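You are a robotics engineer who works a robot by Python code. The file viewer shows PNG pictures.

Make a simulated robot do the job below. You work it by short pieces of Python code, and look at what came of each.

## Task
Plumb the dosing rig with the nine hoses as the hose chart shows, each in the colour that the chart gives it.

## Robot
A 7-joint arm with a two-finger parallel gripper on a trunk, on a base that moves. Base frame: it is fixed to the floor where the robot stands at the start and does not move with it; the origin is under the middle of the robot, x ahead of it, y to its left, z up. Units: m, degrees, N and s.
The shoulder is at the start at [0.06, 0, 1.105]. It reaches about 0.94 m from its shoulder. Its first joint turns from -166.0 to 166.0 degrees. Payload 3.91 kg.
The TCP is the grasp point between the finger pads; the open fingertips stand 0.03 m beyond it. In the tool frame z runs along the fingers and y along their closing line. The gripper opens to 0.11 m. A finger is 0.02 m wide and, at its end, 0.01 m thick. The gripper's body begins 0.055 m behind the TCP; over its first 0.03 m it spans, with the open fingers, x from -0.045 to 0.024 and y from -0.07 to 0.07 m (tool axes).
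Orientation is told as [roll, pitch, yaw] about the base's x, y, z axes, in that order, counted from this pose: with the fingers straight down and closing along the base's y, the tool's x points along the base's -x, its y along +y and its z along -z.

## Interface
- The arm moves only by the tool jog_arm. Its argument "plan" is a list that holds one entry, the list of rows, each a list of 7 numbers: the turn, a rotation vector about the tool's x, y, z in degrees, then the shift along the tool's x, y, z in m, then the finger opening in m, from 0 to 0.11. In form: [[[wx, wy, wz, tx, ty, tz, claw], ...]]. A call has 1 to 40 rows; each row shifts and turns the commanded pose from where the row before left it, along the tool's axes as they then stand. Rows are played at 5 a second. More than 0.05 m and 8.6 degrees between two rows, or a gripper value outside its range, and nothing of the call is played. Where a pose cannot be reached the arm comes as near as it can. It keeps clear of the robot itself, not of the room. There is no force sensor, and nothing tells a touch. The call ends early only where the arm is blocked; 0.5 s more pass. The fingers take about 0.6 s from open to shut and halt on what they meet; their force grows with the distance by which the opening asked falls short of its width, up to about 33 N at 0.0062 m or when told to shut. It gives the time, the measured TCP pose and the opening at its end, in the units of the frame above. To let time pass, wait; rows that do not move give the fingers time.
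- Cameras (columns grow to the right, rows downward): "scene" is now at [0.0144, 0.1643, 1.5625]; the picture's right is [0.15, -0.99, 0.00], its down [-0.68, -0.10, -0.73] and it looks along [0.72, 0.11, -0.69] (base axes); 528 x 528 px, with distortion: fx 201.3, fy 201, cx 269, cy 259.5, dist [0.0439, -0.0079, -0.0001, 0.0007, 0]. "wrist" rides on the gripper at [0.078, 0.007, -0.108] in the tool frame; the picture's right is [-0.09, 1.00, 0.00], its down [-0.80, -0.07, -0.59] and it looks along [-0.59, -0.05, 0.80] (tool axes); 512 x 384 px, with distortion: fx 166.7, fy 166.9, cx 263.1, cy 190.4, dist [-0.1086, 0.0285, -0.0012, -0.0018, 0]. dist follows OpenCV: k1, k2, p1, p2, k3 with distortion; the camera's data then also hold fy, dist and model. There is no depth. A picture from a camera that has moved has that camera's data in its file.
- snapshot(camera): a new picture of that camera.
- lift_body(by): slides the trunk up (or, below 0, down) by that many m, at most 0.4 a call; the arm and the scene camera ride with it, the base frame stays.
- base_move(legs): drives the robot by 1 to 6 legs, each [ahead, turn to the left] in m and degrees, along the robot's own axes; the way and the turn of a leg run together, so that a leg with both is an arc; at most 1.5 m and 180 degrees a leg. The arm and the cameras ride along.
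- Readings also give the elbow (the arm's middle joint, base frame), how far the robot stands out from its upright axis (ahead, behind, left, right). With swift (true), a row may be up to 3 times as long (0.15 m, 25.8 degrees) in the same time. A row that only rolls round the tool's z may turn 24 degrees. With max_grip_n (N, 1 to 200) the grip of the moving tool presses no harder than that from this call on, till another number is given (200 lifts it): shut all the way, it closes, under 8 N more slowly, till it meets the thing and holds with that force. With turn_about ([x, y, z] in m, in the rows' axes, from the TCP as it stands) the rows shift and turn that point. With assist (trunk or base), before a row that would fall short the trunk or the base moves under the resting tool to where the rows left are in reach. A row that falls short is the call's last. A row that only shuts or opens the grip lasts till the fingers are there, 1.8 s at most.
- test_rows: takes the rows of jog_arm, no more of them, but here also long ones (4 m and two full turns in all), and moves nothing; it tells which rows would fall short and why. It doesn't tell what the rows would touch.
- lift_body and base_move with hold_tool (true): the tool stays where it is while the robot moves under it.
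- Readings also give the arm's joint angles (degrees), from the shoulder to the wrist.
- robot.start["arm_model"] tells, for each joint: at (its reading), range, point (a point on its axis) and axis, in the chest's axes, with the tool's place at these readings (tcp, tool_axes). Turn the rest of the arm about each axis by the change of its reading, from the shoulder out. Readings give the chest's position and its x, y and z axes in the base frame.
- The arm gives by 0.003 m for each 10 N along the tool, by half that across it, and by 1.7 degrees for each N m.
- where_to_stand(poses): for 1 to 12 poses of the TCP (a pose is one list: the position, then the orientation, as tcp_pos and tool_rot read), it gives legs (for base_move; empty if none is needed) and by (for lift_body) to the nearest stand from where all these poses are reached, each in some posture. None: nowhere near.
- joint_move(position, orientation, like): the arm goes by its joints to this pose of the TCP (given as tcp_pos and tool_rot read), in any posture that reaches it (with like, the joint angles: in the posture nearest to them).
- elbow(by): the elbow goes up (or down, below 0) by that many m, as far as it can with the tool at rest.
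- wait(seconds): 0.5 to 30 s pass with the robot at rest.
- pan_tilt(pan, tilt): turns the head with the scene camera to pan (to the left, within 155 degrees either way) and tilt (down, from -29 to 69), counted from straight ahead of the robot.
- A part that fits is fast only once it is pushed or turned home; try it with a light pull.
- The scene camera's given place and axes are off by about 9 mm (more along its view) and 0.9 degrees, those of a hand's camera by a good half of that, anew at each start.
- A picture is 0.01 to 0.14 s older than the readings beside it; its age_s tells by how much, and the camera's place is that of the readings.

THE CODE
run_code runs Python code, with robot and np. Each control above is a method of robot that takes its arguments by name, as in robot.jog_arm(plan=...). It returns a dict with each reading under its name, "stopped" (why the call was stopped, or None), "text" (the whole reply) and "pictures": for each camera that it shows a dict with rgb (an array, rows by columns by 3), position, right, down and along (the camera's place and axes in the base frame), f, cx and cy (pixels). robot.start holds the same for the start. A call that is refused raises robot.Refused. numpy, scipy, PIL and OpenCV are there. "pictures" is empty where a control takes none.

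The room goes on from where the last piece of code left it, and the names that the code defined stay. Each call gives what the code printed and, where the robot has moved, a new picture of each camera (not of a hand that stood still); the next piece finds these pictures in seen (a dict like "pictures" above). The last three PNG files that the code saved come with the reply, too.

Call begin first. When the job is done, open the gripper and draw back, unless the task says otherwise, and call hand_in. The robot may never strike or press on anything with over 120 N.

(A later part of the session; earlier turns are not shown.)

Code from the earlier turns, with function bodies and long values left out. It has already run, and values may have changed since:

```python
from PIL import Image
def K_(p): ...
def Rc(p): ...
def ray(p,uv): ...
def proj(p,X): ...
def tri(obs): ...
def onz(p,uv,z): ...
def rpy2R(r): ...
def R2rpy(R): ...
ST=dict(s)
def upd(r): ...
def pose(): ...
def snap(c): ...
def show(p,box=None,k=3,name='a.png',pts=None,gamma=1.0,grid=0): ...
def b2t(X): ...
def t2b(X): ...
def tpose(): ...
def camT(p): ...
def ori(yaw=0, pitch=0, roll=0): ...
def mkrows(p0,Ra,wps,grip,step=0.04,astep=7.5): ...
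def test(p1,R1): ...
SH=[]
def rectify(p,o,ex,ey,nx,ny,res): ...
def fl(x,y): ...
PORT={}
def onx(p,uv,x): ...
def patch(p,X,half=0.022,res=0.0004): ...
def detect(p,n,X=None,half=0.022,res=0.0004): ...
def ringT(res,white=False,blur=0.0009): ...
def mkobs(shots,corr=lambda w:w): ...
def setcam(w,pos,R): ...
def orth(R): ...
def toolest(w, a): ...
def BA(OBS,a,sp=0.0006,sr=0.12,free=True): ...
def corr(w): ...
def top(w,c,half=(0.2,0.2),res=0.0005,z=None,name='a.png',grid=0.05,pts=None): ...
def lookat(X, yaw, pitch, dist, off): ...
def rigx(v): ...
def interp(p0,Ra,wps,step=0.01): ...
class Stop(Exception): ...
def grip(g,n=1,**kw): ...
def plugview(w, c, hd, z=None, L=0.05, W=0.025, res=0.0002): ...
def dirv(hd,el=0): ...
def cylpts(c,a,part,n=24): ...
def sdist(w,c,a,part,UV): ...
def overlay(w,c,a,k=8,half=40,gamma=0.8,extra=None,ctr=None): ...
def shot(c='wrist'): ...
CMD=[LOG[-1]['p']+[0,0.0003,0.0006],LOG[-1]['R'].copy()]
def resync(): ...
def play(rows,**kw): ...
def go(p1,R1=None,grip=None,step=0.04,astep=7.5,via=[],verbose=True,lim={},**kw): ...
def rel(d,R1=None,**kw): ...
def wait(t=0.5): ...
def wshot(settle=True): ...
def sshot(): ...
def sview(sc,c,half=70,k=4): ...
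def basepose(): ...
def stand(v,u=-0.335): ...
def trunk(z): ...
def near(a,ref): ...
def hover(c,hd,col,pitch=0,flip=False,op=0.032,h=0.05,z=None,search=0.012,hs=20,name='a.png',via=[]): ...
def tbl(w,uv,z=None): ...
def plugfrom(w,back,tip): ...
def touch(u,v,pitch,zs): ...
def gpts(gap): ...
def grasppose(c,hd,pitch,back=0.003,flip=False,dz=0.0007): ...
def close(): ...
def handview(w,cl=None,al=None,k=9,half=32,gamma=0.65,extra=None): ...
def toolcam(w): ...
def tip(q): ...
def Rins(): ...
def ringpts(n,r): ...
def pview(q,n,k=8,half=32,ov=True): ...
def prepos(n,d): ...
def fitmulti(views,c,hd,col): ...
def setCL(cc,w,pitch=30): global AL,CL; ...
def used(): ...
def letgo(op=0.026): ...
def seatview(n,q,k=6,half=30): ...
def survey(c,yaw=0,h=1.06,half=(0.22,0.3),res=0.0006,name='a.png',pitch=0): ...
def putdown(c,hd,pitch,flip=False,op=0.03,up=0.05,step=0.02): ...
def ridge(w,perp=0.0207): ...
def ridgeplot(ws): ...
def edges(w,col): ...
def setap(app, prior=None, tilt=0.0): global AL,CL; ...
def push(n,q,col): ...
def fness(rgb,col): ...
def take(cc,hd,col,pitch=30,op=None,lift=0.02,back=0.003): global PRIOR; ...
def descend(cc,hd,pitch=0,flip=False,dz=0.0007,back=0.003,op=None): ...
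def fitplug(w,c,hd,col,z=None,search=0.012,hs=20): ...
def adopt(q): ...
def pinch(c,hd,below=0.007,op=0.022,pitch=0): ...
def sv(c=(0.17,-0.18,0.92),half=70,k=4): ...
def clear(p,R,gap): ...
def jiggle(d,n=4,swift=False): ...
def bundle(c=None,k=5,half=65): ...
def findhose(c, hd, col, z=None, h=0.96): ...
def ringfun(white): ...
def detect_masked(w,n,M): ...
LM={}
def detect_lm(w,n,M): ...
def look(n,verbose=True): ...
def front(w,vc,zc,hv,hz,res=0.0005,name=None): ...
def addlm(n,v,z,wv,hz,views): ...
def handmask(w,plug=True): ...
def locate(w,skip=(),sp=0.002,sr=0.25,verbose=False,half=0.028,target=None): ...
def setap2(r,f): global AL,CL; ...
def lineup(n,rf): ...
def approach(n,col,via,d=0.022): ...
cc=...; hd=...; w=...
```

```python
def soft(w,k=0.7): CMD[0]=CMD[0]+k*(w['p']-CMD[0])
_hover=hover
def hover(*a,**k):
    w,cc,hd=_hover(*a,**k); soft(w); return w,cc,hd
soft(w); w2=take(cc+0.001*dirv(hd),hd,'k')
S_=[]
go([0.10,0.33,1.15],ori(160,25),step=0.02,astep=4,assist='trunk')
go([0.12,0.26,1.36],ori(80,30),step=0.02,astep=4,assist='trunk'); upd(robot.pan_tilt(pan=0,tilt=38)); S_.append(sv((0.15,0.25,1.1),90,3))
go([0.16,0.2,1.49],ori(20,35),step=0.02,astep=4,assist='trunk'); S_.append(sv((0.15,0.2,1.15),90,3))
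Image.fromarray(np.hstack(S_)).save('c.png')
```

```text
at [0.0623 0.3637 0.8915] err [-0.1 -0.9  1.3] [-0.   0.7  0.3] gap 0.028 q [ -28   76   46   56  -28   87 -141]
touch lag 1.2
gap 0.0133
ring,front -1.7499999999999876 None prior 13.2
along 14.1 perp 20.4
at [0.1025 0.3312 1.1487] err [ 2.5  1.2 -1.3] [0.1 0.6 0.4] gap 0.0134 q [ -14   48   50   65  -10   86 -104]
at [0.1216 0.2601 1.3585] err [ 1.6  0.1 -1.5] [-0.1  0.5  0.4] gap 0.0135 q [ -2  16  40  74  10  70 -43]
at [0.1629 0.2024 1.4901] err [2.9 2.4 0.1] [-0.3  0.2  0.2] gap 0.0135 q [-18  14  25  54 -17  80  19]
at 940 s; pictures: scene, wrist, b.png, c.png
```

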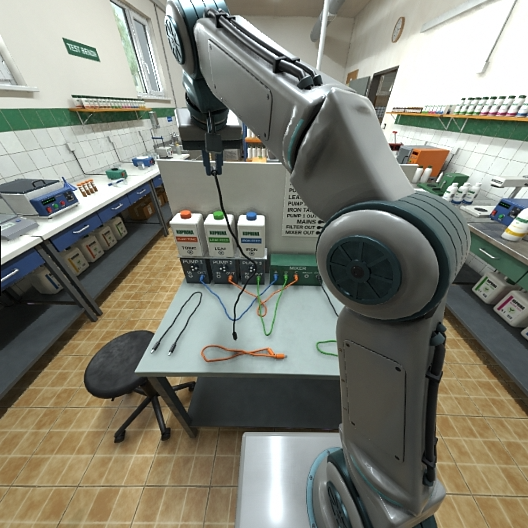

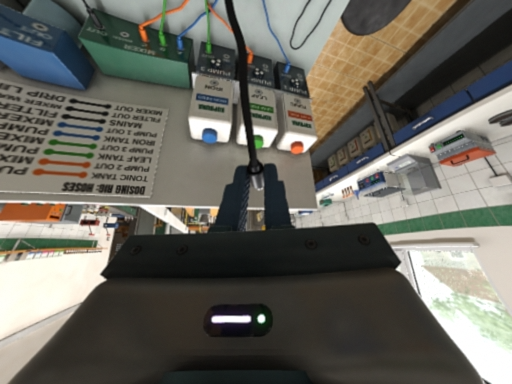

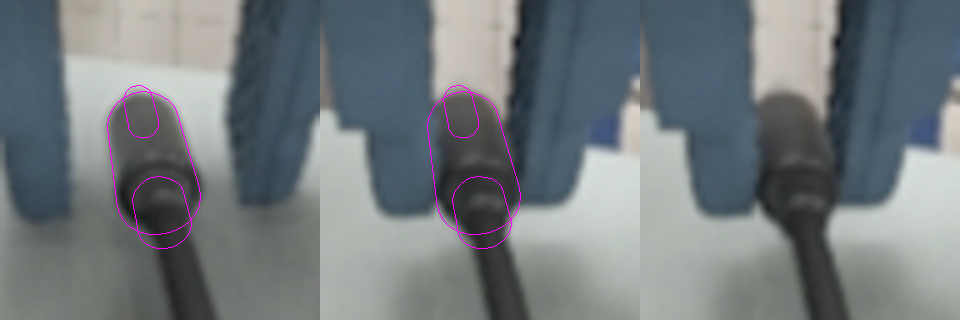

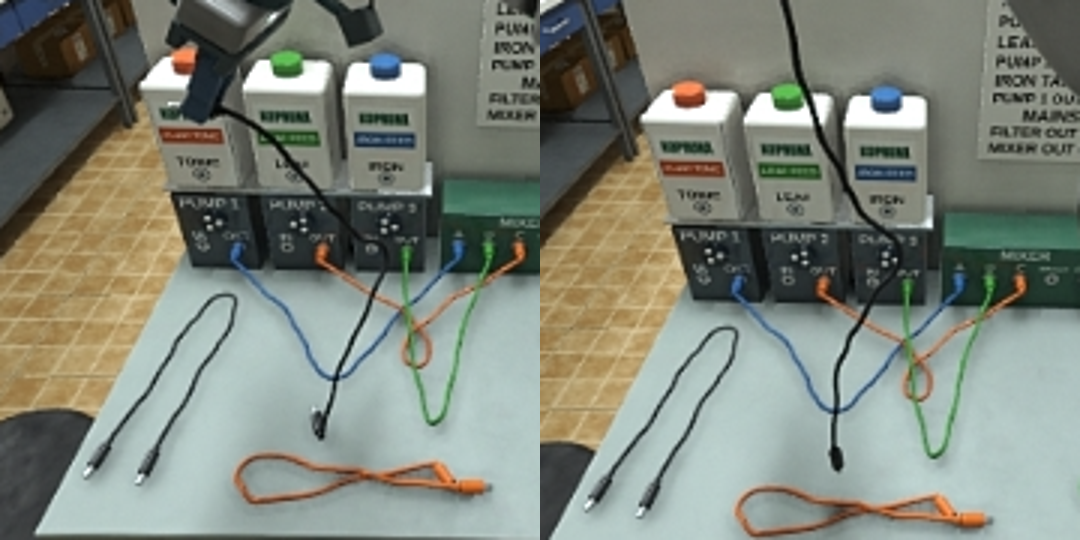

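```python
go([0.33,-0.10,1.50],ori(0,52),via=[(np.array([0.2,0.05,1.52]),ori(0,45))],step=0.02,astep=4,assist='trunk'); wait(1.5)
upd(robot.pan_tilt(pan=-12,tilt=42)); S_=[sv((0.25,-0.1,1.05),70,3.5)]
go([0.33,-0.11,1.38],ori(0,45),step=0.012,astep=4); S_.append(sv((0.25,-0.1,1.0),70,3.5))
go([0.33,-0.26,1.10],ori(0,30),via=[(np.array([0.30,-0.2,1.25]),ori(0,35))],step=0.015,astep=4); S_.append(sv((0.25,-0.1,1.0),70,3.5))
Image.fromarray(np.hstack(S_)).save('b.png')
rf=approach('Fout','k',[])
```

```text
at [ 0.3385 -0.1045  1.4974] err [ 8.5 -4.5 -2.6] [-0.1  0.7  0.2] gap 0.0135 q [ 8 17 11 55 -5 57  2]
at [ 0.3344 -0.1083  1.379 ] err [ 4.4  1.7 -1. ] [-0.   0.5  0.2] gap 0.0135 q [ 9 13 10 77 -4 45  3]
at [ 0.333  -0.2607  1.0987] err [ 3.  -0.7 -1.3] [-0.2  0.2  0.4] gap 0.0135 q [ 26  30  13  94   3  28 -19]
at [ 0.357  -0.2606  1.0303] err [ 0.6 -1.2 -1.8] [-0.3  0.2  0.1] gap 0.0135 q [ 24  38  12  91   2  22 -18]
tip-port [-21.3   0.4   0.2] lag [0.8 0.6 0.3] rot [-0.2  0.2 -0.1] read [ 1.  -1.2 -1.4] ['Fout', 'Mains', 'W', 'mOUT', 'WATER', 'MIXER'] gap 0.0135
ring,front (np.float64(-1.2499999999999871), None)
at 960 s; pictures: scene, wrist, b.png, a.png, c.png
```

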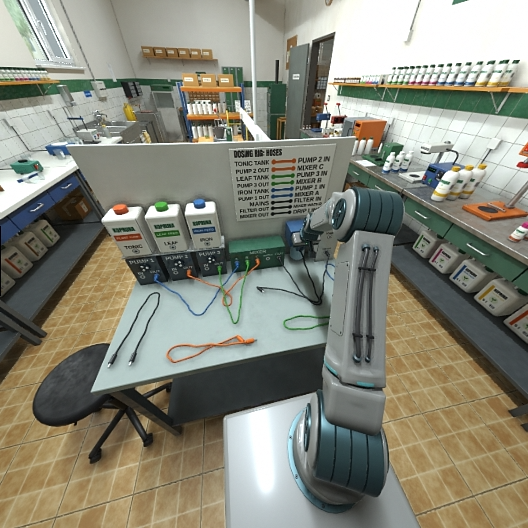

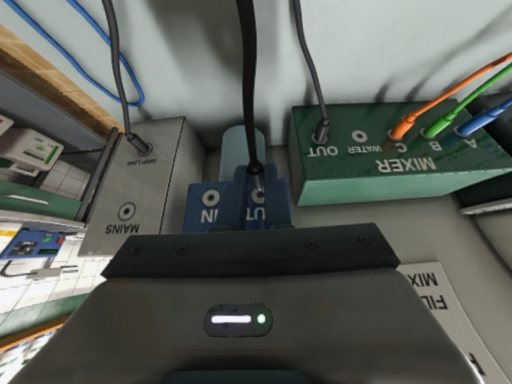

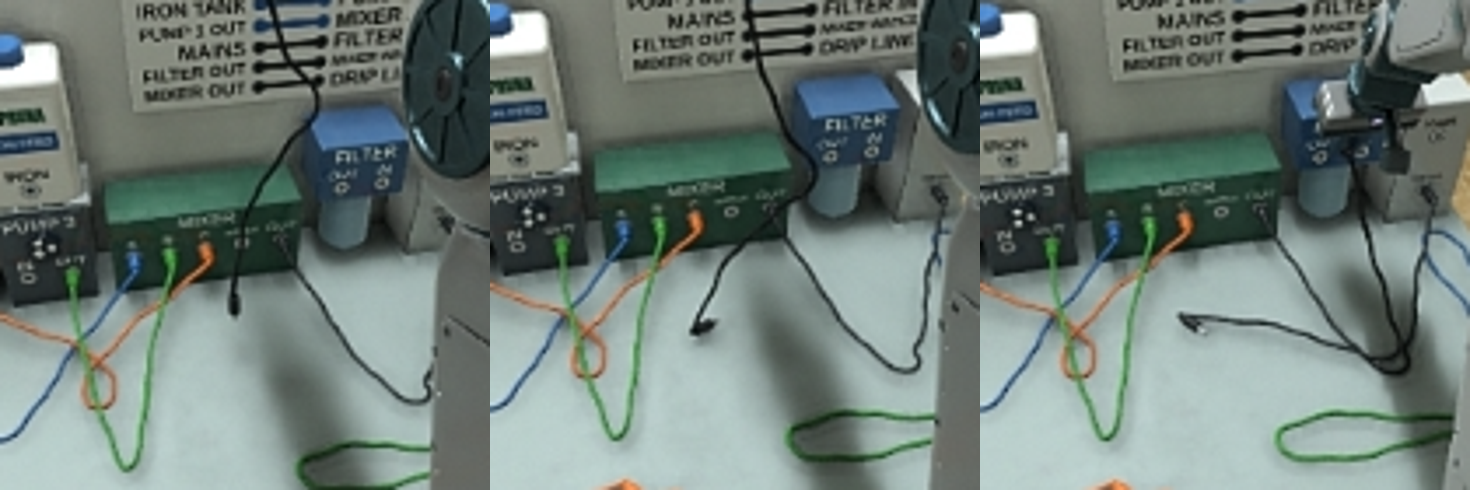

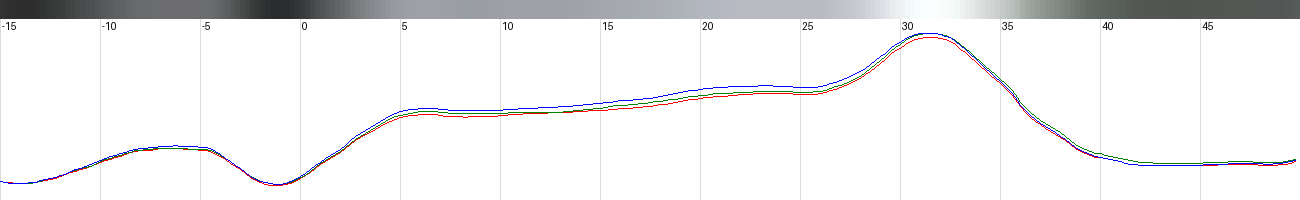

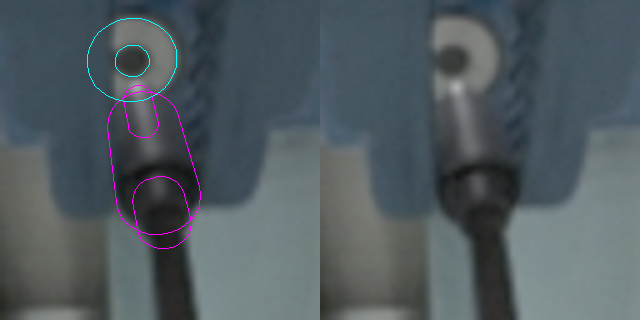

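```python
q=lineup('Fout',rf); ok,q=push('Fout',q,'k')
if ok:
    letgo(); go([0.30,-0.15,1.1],ori(0,15),verbose=False); w=survey((0.25,-0.1),h=1.02,half=(0.14,0.18),name='b.png')
```

```text
along 14.6 perp 20.4 nose-down 0.0
tip-port [-20.7   0.3   0. ] lag [1.4 0.5 0.2] rot [-0.2  0.2 -0.1] read [ 1.5 -1.3 -1.5] ['Fout', 'Mains', 'W', 'mOUT', 'WATER', 'MIXER'] gap 0.0135
tip-port [-5.3  1.2 -0.2] lag [-0.3  1.2 -0.2] rot [-0.3  0.3 -0.1] read [ 0.   1.6 -0.9] ['Fin', 'Mains', 'W', 'mOUT', 'WATER', 'MIXER'] gap 0.0135
tip-port [-5.1 -0.2  0.1] lag [-0.2  0.6 -0.1] rot [-0.3  0.1 -0.1] read [ 0.4 -0.5 -0.8] ['Fin', 'Mains', 'W', 'mOUT', 'WATER', 'MIXER', 'DRIP'] gap 0.0135
bottomed at 12.2
depth/lag -2.4/-0.2 -0.3/-0.1 1.5/-0.2 3.4/-0.4 5.4/-0.4 6.3/-1.4 7.3/-2.3 8.2/-3.3 11.7/-2.0 12.2/-2.6 12.2/-3.8 12.2/-4.9 12.2/-6.1 rings 7 gap 0.0135
pull test held: True (moved 0.04 lag 1.3 ) seat offset [0.19 0.26 0.07]
gap 0.0255
at 986 s; pictures: scene, wrist, c.png, a.png, b.png
```

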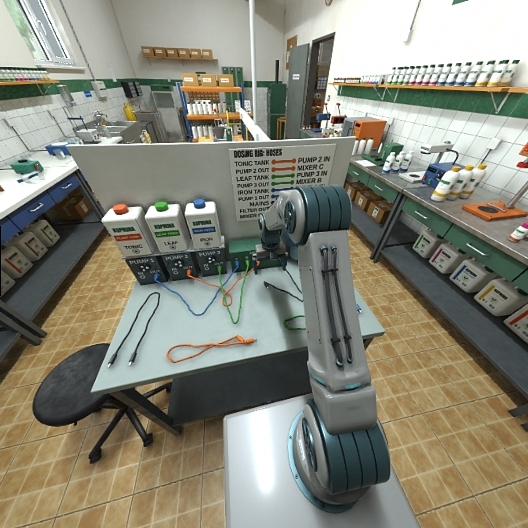

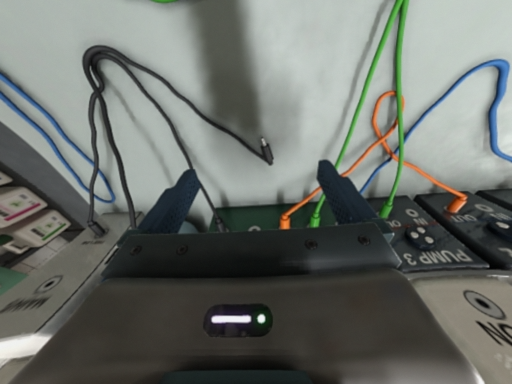

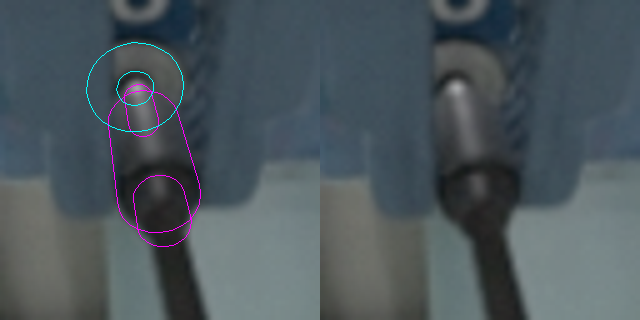

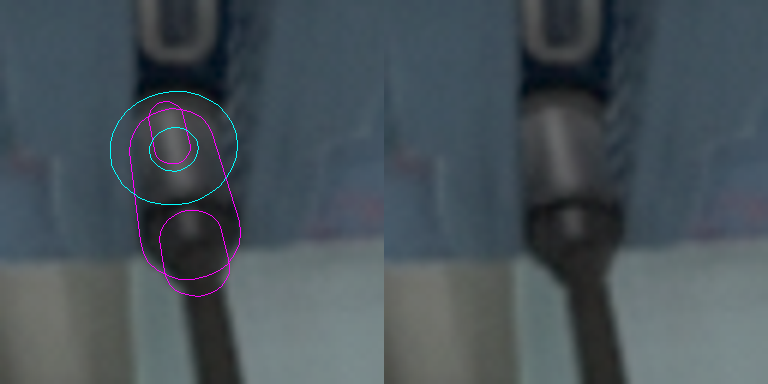

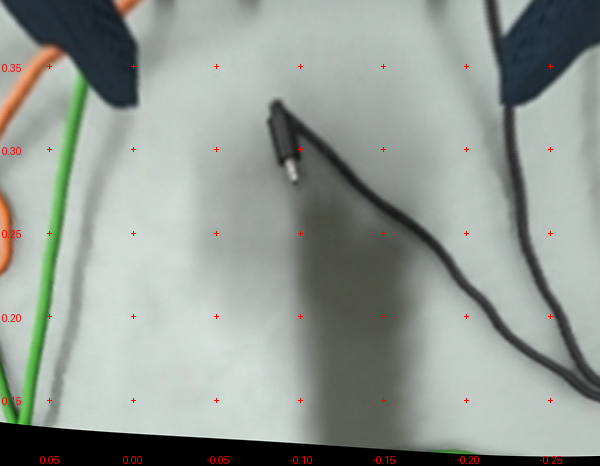

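```python
def unfold(c,hd,col,to,yaw,drag,z=None,name='b.png'):
    c2,h2=findhose(c,hd,col,z=z); pinch([c2[0],c2[1],0.868],h2,op=0.02)
    to=np.array(to,float); d=np.array(drag,float)
    go([*(to-d),0.975],ori(yaw,0),via=[(np.array([c2[0],c2[1],0.96]),None)],step=0.015,verbose=False); wait(1)
    go([*to,0.894],via=[(np.array([*(to-0.9*d),0.95]),None)],step=0.007,verbose=False); grip(0.024); rel([0,0,0.07],verbose=False)
    c3=to+0.06*dirv(yaw)[:2]; return survey(c3,h=1.0,half=(0.11,0.14),name=name)
w=unfold([0.272,-0.143],48,'k',(0.24,-0.13),30,(-0.05,0),z=0.87)
```

```text
hose [ 0.2709 -0.142   0.87  ] 52.2
at [ 0.2708 -0.1422  0.8916] err [-0.  -0.2 -0.2] [-0.1  0.3  0.4] gap 0.0197 q [ 14  49  14  93 -17  39 -43]
gap 0.0051
gap 0.0238
at 1002 s; pictures: scene, wrist, a.png, b.png
```

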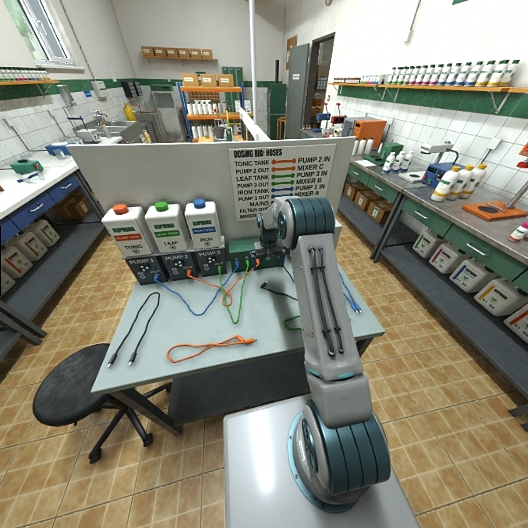

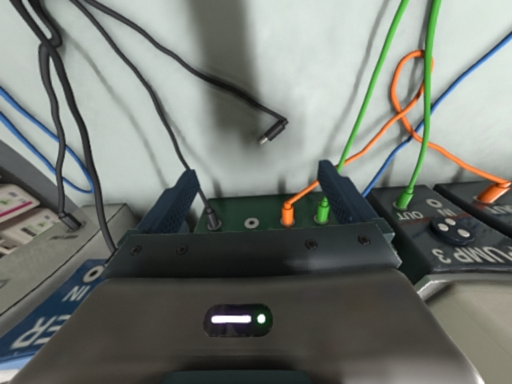

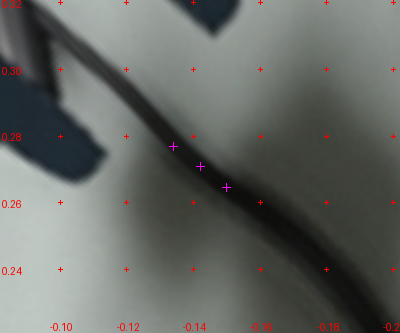

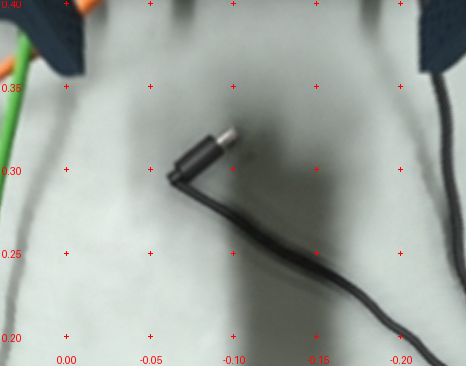

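```python
w,cc,hd=hover([0.307,-0.081],-52,'k',pitch=30,h=0.04,op=0.025,name=None); w2=take(cc+0.001*dirv(hd),hd,'k',back=0.0015)
rf=approach('W','k',[(np.array([0.31,-0.11,0.97]),ori(0,30))])
```

```text
at [ 0.2957 -0.0659  0.9331] err [-1.9  3.   1. ] [-0.3  0.3  0.4] gap 0.0249 q [-33  50 -31  97  -9  25  75]
plug [ 0.3043 -0.0778  0.8708] -51.6 q 0.67
at [ 0.2937 -0.0681  0.8909] err [-3.4  0.5  0.7] [-0.4  0.3 -0. ] gap 0.025 q [-32  55 -30  97  -8  21  76]
touch lag 0.6
gap 0.0133
ring,front -5.749999999999991 None prior 15.0
along 12.4 perp 21.4
at [ 0.3577 -0.1222  0.9537] err [ 0.3 -2.3 -1.6] [0.2 0.3 0.1] gap 0.0133 q [ 10  43  10  97 -30  11  24]
tip-port [-21.9  -1.9  -2. ] lag [ 0.2 -2.  -1.8] rot [0.2 0.3 0.1] read [ 0.3 -2.3 -1.6] [] gap 0.0133
ring,front (np.float64(-6.249999999999992), None)
at 1016 s; pictures: scene, wrist, b.png, a.png, c.png
```

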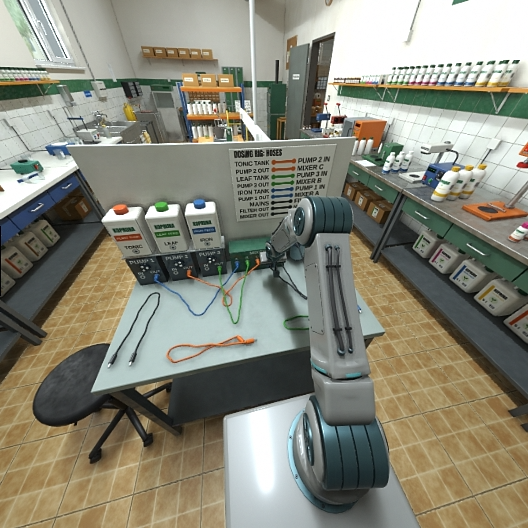

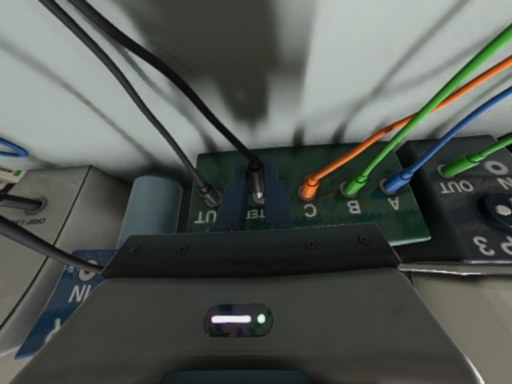

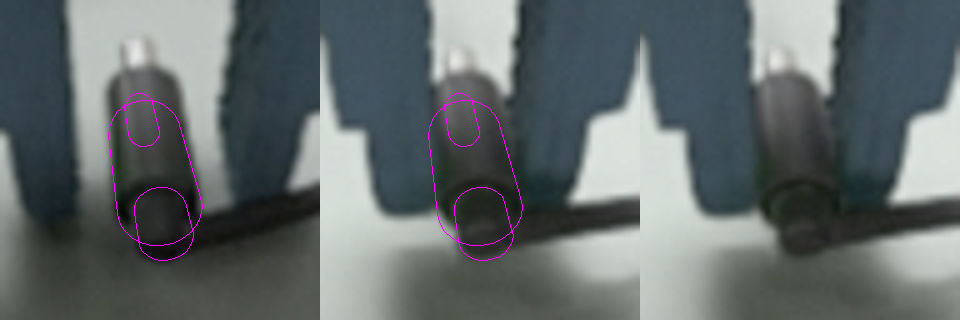

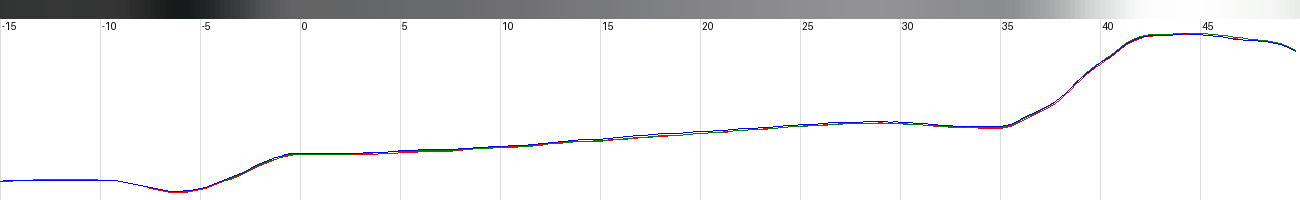

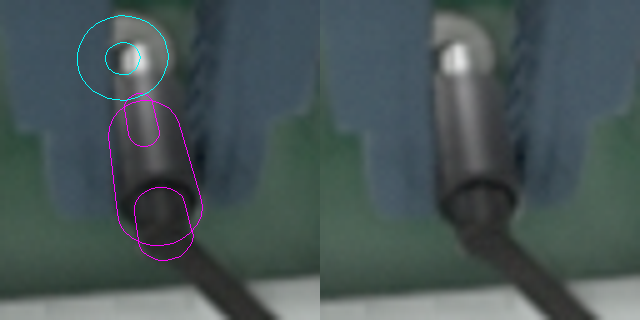

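```python
go([0.30,-0.11,0.96],ori(25,18),via=[(CMD[0]+[-0.01,0,0.02],None)],verbose=False)
putdown([0.31,-0.095],25,18,op=0.026)
w,cc,hd=hover([0.31,-0.095],25,'k',pitch=30,h=0.04,op=0.026,search=0.016,hs=28)
```

```text
at [ 0.3007 -0.1023  0.8926] err [ 0.3 -2.8 -1.7] [-0.   0.3  0.4] gap 0.0133 q [ 23  50  28 100 -36  21   1]
gap 0.0254
at [ 0.2967 -0.1039  0.9314] err [ 0.6 -2.5 -0.7] [-0.2  0.1  0.4] gap 0.0254 q [ 27  45  29 108 -36   6   0]
plug [ 0.3058 -0.0955  0.8708] 17.5 q 0.78
at 1021 s; pictures: scene, wrist, a.png
```

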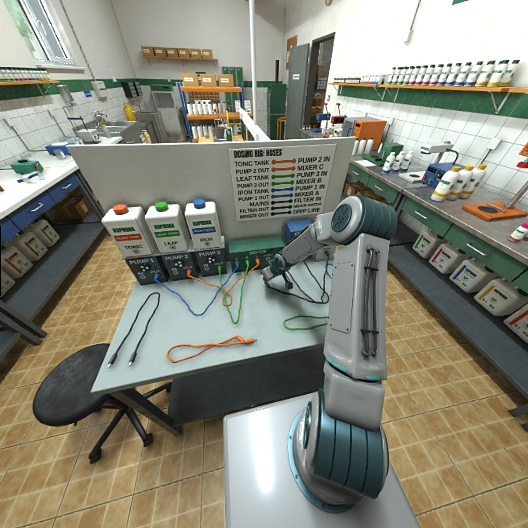

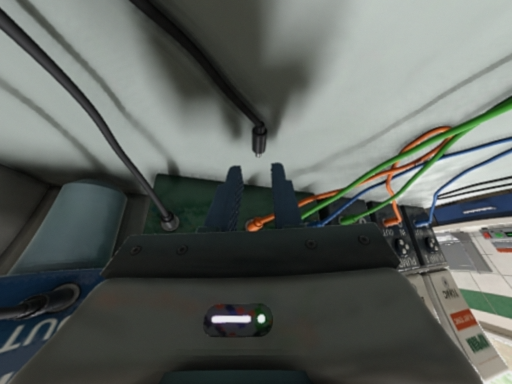

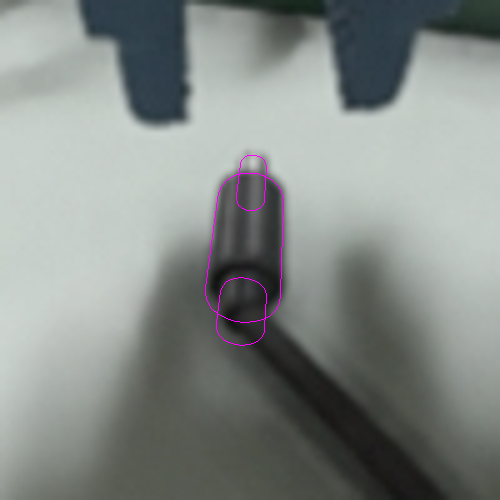

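```python
LMs=dict(LM); LM.clear()
EQ=[locate(corr(SH[i])) for i in (2,3,4,7,8,9,10,11,12,13,14)]; LM.update(LMs)
for n in 'ABC': addlm('l'+n,PORT[n][1],0.955,0.022,0.02,EQ)
for i in '123':
    addlm(f'p{i}IN',PORT[f'P{i}in'][1],0.9395,0.026,0.018,EQ); addlm(f'p{i}OUT',PORT[f'P{i}out'][1],0.9395,0.046,0.018,EQ)
    addlm(f'PUMP{i}',PORT[f'P{i}in'][1]-0.03,1.0,0.095,0.022,EQ)
for n in ('Tonic','Leaf','Iron'): addlm('t'+n,PORT[n][1],1.086,0.07,0.02,EQ)
im=Image.new('L',(1300,130),0); x=y=0
for n,(X,T) in LM.items():
    if x+T.shape[1]>1300: x=0;y+=60
    im.paste(Image.fromarray(np.clip(T*1.3,0,255).astype(np.uint8)),(x,y)); x+=T.shape[1]+6
im.save('d.png')
w2=take(cc+0.001*dirv(hd),hd,'k')
rf=approach('W','k',[(np.array([0.31,-0.11,0.97]),ori(0,30))]); im.save('d.png')
```

```text
no view of tTonic
no view of tLeaf
at [ 0.2936 -0.1004  0.8921] err [ 0.4 -1.   1.9] [-0.   0.3  0.2] gap 0.0258 q [ 14  46  14 109 -31  -3   8]
touch lag 1.7
gap 0.0136
ring,front -0.7499999999999868 None prior 14.3
along 15.2 perp 20.4
at [ 0.355  -0.1197  0.9531] err [ 0.4  0.2 -1.2] [-0.1  0.4  0.3] gap 0.0136 q [  6  43   7  98 -21  10  17]
tip-port [-21.3   0.8  -0.9] lag [ 0.8  0.8 -0.7] rot [-0.2  0.4  0.2] read [ 0.5  0.1 -1.1] ['W', 'lA', 'lB', 'p3OUT'] gap 0.0136
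ring,front (np.float64(-0.7499999999999868), None)
at 1028 s; pictures: scene, wrist, a.png, c.png, d.png
```

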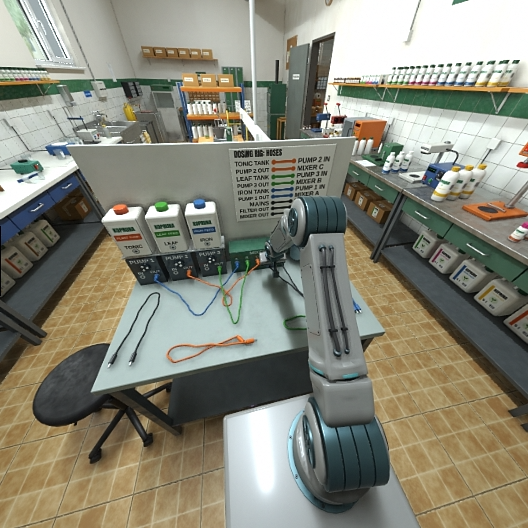

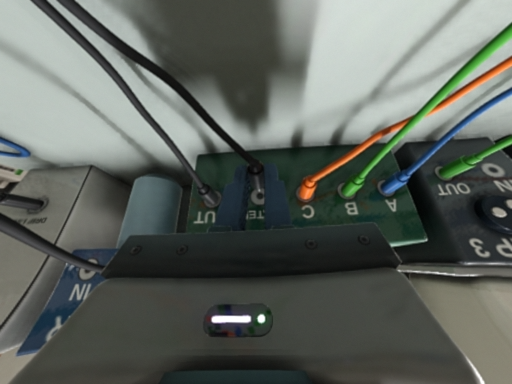

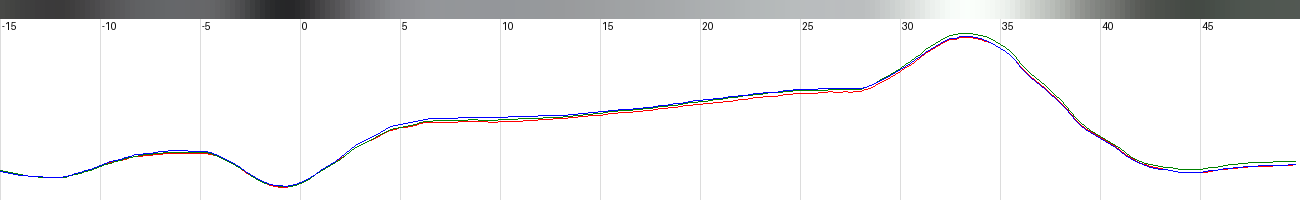

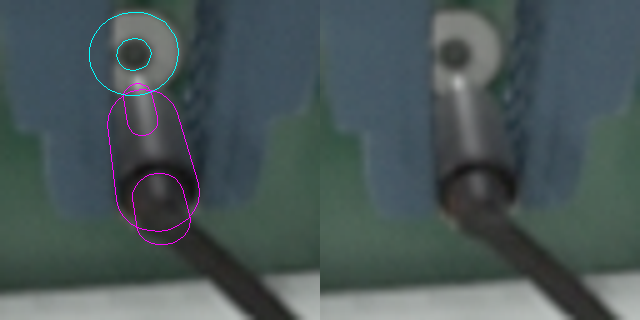

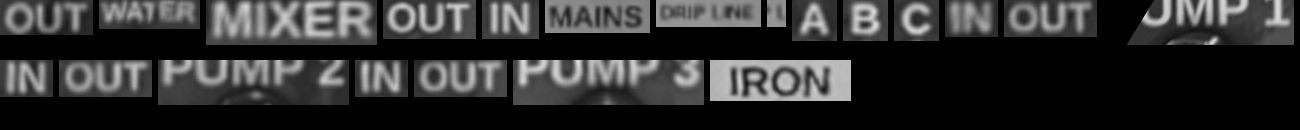

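```python
for i in '123': LM.pop('PUMP'+i)
q=lineup('W',rf); ok,q=push('W',q,'k')
if ok:
    letgo(0.025); go([0.27,-0.12,1.08],ori(0,20),grip=0.11,verbose=False); w=wshot(); show(w,(20,20,460,235),2.5,None,gamma=0.8).rotate(180).save('b.png')
```

```text
along 15.3 perp 20.5 nose-down 0.0
tip-port [-21.9   0.5  -0.8] lag [ 0.2  0.6 -0.5] rot [-0.2  0.4  0.2] read [-1.   0.8 -1.5] ['W', 'lA', 'lB', 'p3OUT'] gap 0.0136
tip-port [-5.6 -0.7 -0.2] lag [-0.6 -0.7 -0.1] rot [-0.1  0.4  0.1] read [-0.5 -1.3 -0.5] ['lA', 'lB', 'lC', 'p3OUT'] gap 0.0136
tip-port [-5.1 -0.1 -0. ] lag [-0.1 -0.6 -0.1] rot [-0.1  0.4  0.2] read [-0.4  0.3  0.1] ['lA', 'lB', 'lC', 'p3OUT'] gap 0.0136
bottomed at 13.6
depth/lag -2.0/0.1 -0.2/-0.1 2.1/0.3 4.0/0.2 4.8/-0.9 7.1/-0.7 7.9/-1.7 8.7/-2.9 9.4/-4.2 12.3/-3.4 13.6/-3.3 13.6/-4.4 13.6/-5.6 rings 4 gap 0.0136
pull test held: True (moved -0.03 lag 1.4 ) seat offset [ 1.66  0.18 -1.41]
gap 0.0244
at 1052 s; pictures: scene, wrist, c.png, a.png, b.png
```

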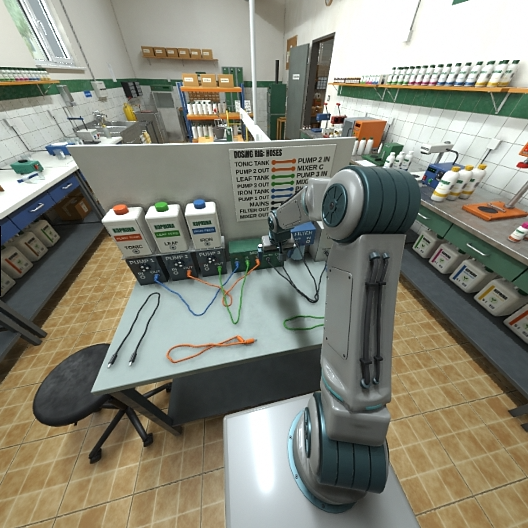

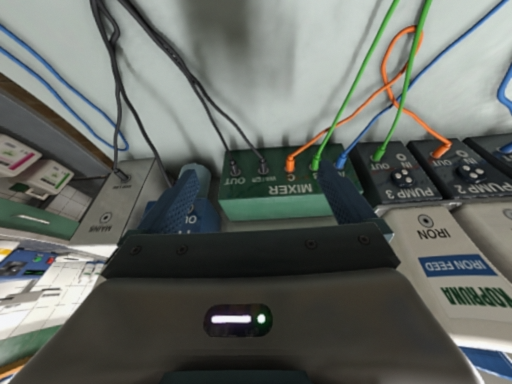

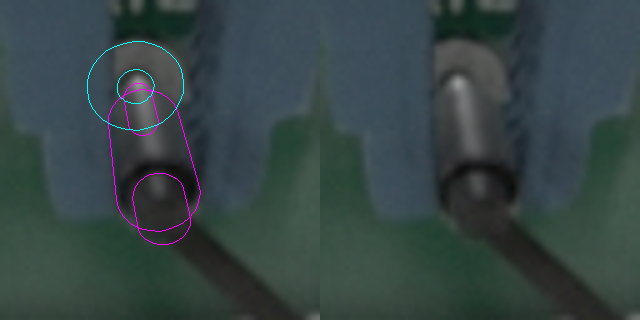

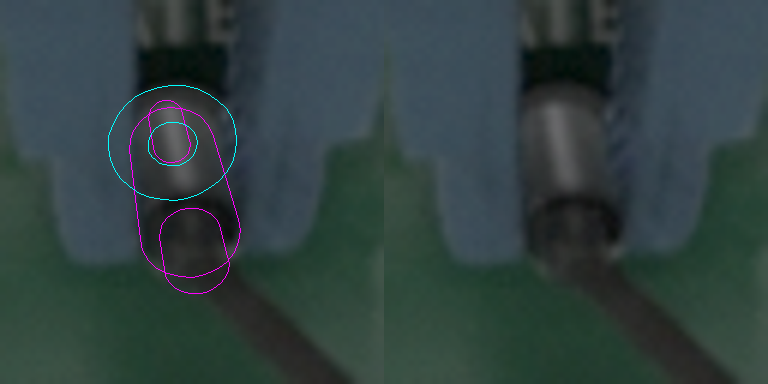

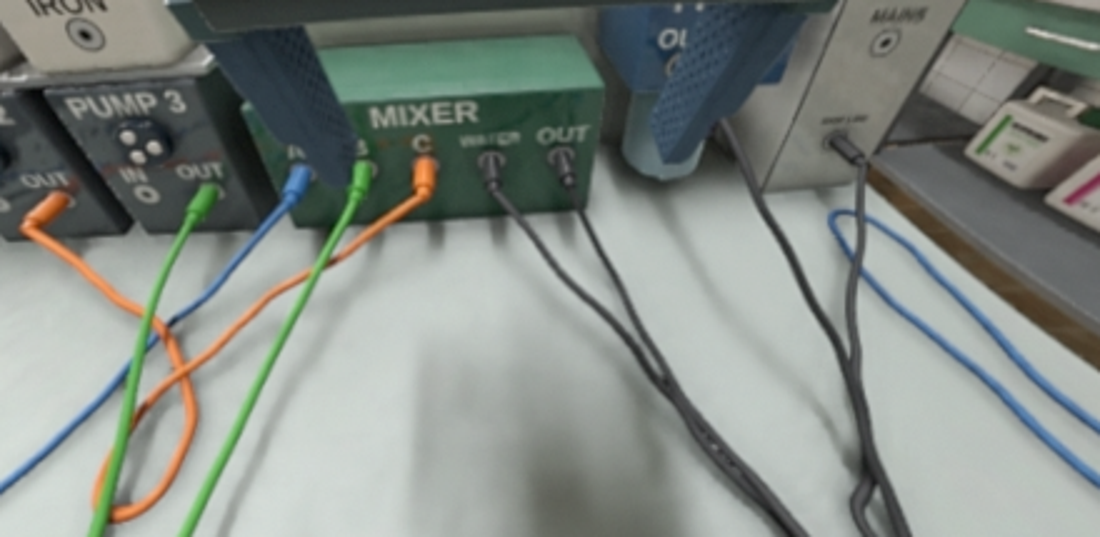

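```python
go([0.03,-0.11,1.22],ori(0,10),via=[(np.array([0.2,-0.11,1.15]),ori(0,15))],verbose=False)
stand(-0.01,u=-0.33)
go([0.12,0.0,1.15],ori(0,15),verbose=False); wait(1); resync()
go([0.29,0.1,1.1],ori(0,30),grip=0.11); wait(1); w=wshot(); q=locate(w,skip=used(),verbose=True); adopt(q)
upd(robot.pan_tilt(pan=0,tilt=42))
w=survey((0.12,0.38),h=1.03,half=(0.13,0.15))
```

```text
base [-0.332 -0.016 -0.24 ] tcp [ 0.0479 -0.0171  1.2215]
at [0.29   0.0998 1.0983] err [-0.  -0.2 -1.7] [-0.3 -0.1  0.2] gap 0.11 q [  0  23  18 106 -35  26  42]
located on ['P2in', 'P3in', 'Leaf', 'Tonic', 'Iron', 'lA', 'lB', 'lC', 'p2OUT', 'p3IN', 'p3OUT', 'tIron'] dx [ 0.75  0.04  0.4  -0.08  0.14 -0.05] rms 0.074
cmd corrected by [ 0.4 -0.1 -0.6] [-0.21  0.04  0.11]
at 1073 s; pictures: scene, wrist, a.png
```

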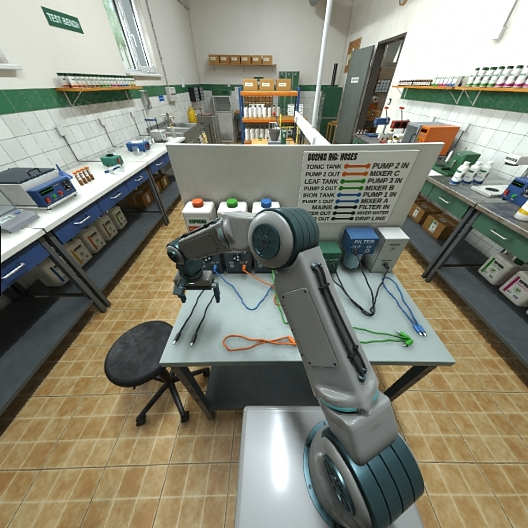

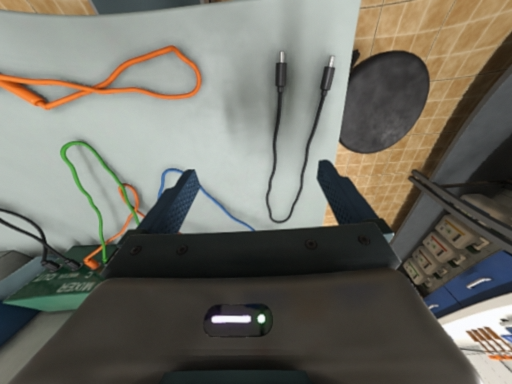

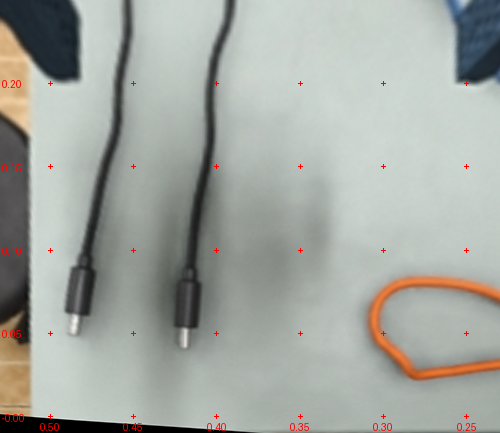

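```python
w,cc,hd=hover([0.076,0.482],169,'k',pitch=30,h=0.04,op=0.028,via=[(np.array([0.1,0.42,1.02]),ori(90,10)),(np.array([0.09,0.478,0.99]),ori(169,30))])
w2=take(cc+0.001*dirv(hd),hd,'k')
go([0.10,0.42,1.15],ori(150,25),step=0.02,astep=4,assist='trunk')
go([0.14,0.34,1.36],ori(80,30),step=0.02,astep=4,assist='trunk')
go([0.18,0.28,1.50],ori(20,40),step=0.02,astep=4,assist='trunk'); Image.fromarray(sv((0.15,0.25,1.15),90,3)).save('c.png')
```

```text
at [0.092  0.4812 0.9304] err [ 1.   2.1 -1.7] [-0.1  0.   0. ] gap 0.028 q [-18  81  70  61 -41  80 -99]
plug [0.0759 0.4821 0.8708] 169.1 q 0.8
at [0.0893 0.4807 0.8911] err [0.5 1.1 0.9] [-0.1  0.  -0.1] gap 0.028 q [ -19   84   68   61  -42   77 -100]
touch lag 0.7
gap 0.0136
ring,front 0.2500000000000141 None prior 14.5
along 15.8 perp 20.2
at [0.0988 0.4193 1.1498] err [-1.2 -0.7 -0.2] [ 0.1 -0.   0.1] gap 0.0136 q [ -5  59  79  74 -32  83 -77]
at [0.1377 0.3394 1.361 ] err [-2.3 -0.6  1. ] [ 0.1 -0.5 -0.2] gap 0.0135 q [ 18  28  79  76 -15  69 -26]
at [0.1774 0.2802 1.4996] err [-2.6  0.2 -0.4] [ 0.  -0.1 -0. ] gap 0.0135 q [  5  14  59  60 -32  76  27]
at 1095 s; pictures: scene, wrist, a.png, b.png, c.png
```

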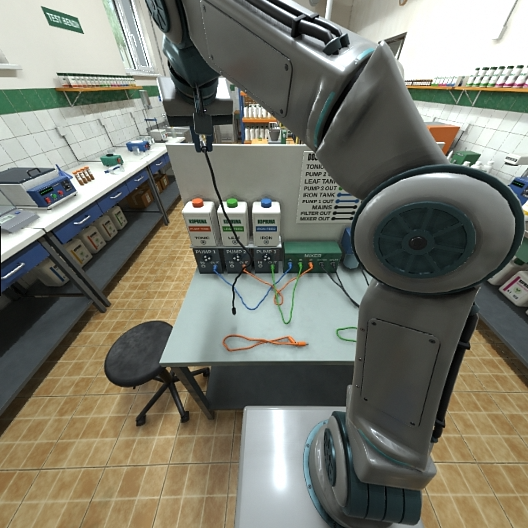

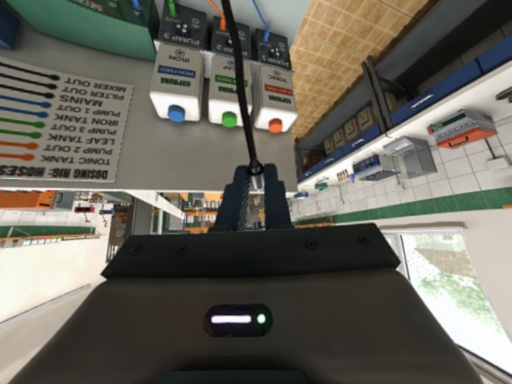

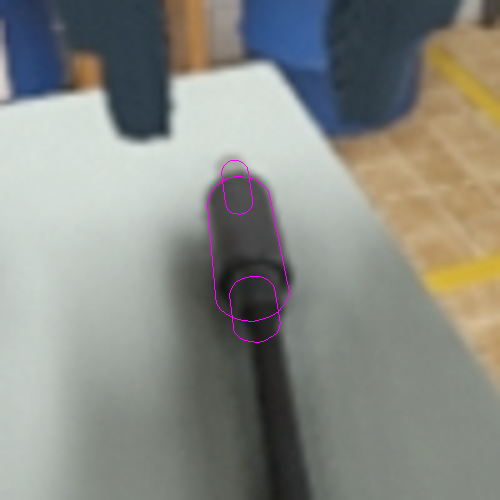

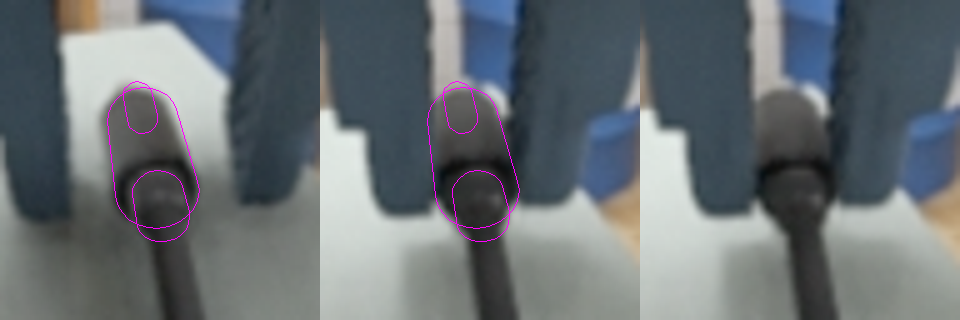

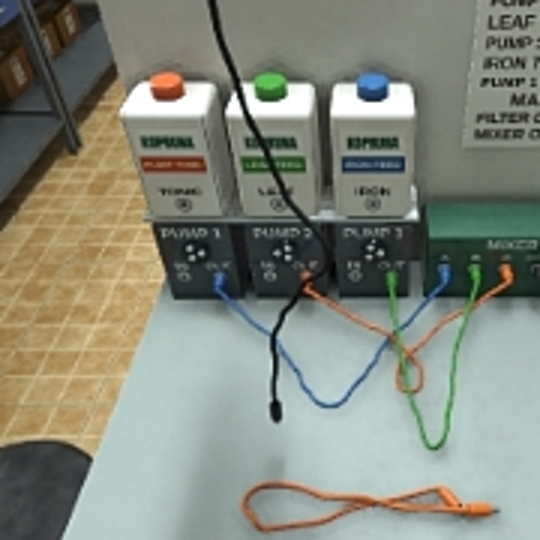

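```python
import types
names=[k for k,v in globals().items() if isinstance(v,types.FunctionType) and v.__module__ in (None,'__main__',globals().get('__name__'))]
go([0.33,-0.10,1.50],ori(0,52),via=[(np.array([0.2,0.05,1.52]),ori(0,45))],step=0.02,astep=4,assist='trunk')
wait(2)
s=sshot(); Image.fromarray(s['rgb']).resize((1056,1056),Image.BICUBIC).save('a.png')
print(ST['tcp_pos'],CMD[0])
```

```text
at [ 0.3284 -0.1004  1.5018] err [-1.6 -0.4  1.8] [ 0.1 -0.2 -0.1] gap 0.0135 q [38 16 40 60 -8 55 -3]
[0.8248, 0.1892, 1.5016] [ 0.33 -0.1   1.5 ]
at 1103 s; pictures: scene, wrist, a.png
```

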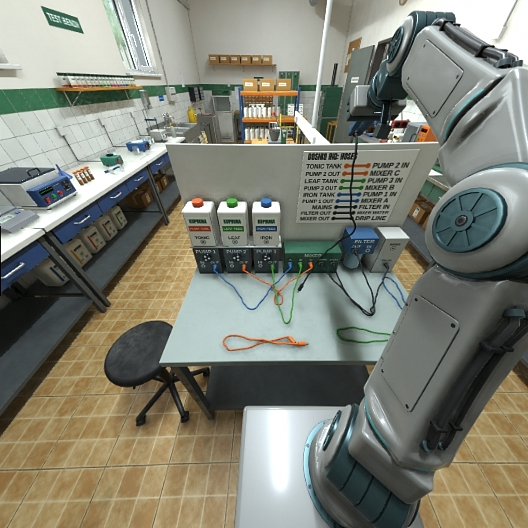

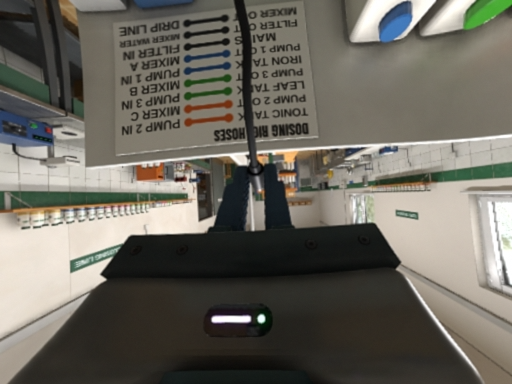

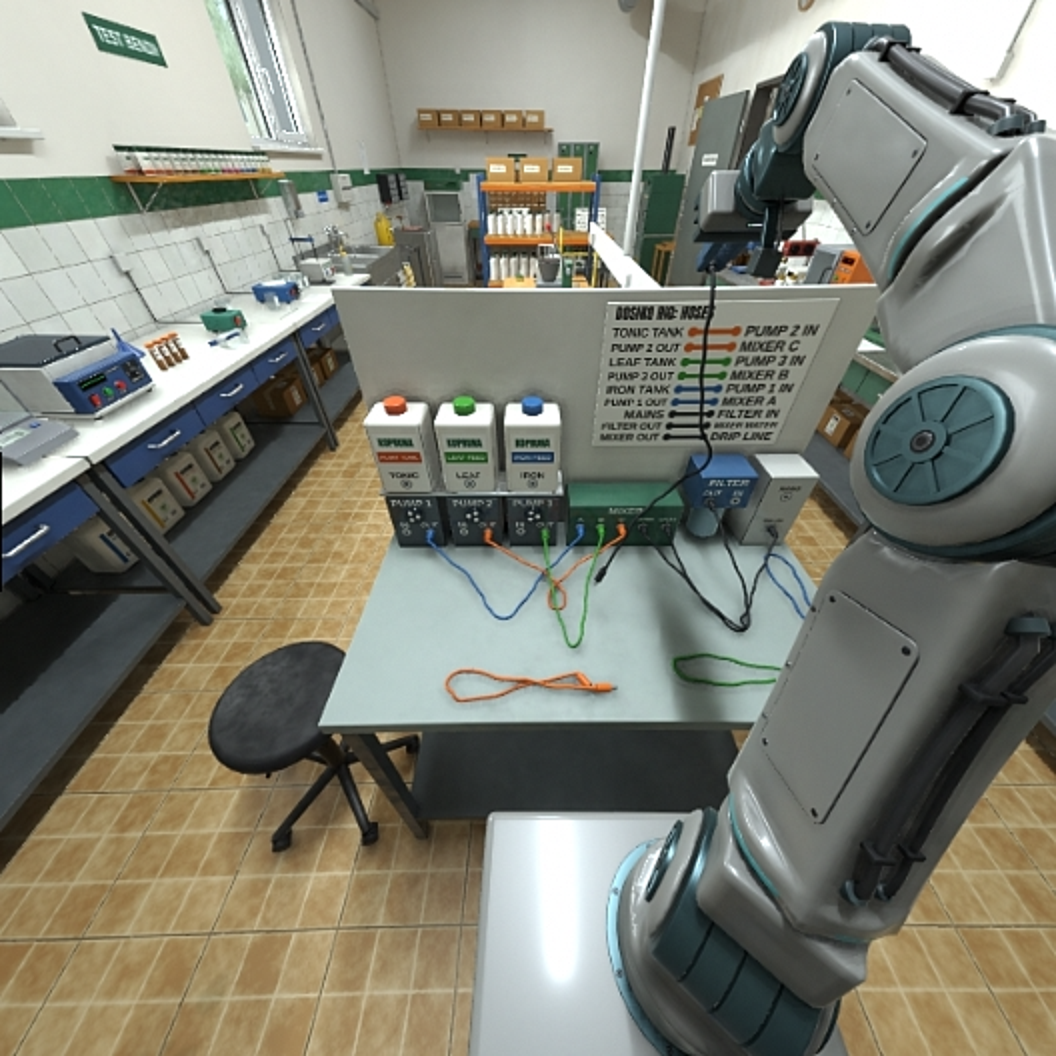

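```python
names=list(PORT.keys())
for z in (0.90,0.93,0.96,0.99): print(z,onz(s,[299,289],z))
go([0.33,-0.16,1.45],ori(0,52),step=0.02,astep=4,assist='trunk')
wait(2)
s2=sshot(); Image.fromarray(sview(s2,(0.25,-0.1,1.0),110,4)).save('a.png')
```

```text
0.9 [0.2546 0.0004 0.9   ]
0.93 [0.2297 0.0062 0.93  ]
0.96 [0.2048 0.0121 0.96  ]
0.99 [0.1799 0.018  0.99  ]
at [ 0.3288 -0.1594  1.4515] err [-1.2  0.6  1.5] [-0.  -0.3 -0. ] gap 0.0135 q [ 48  16  40  69   0  48 -13]
at 1109 s; pictures: scene, wrist, a.png
```

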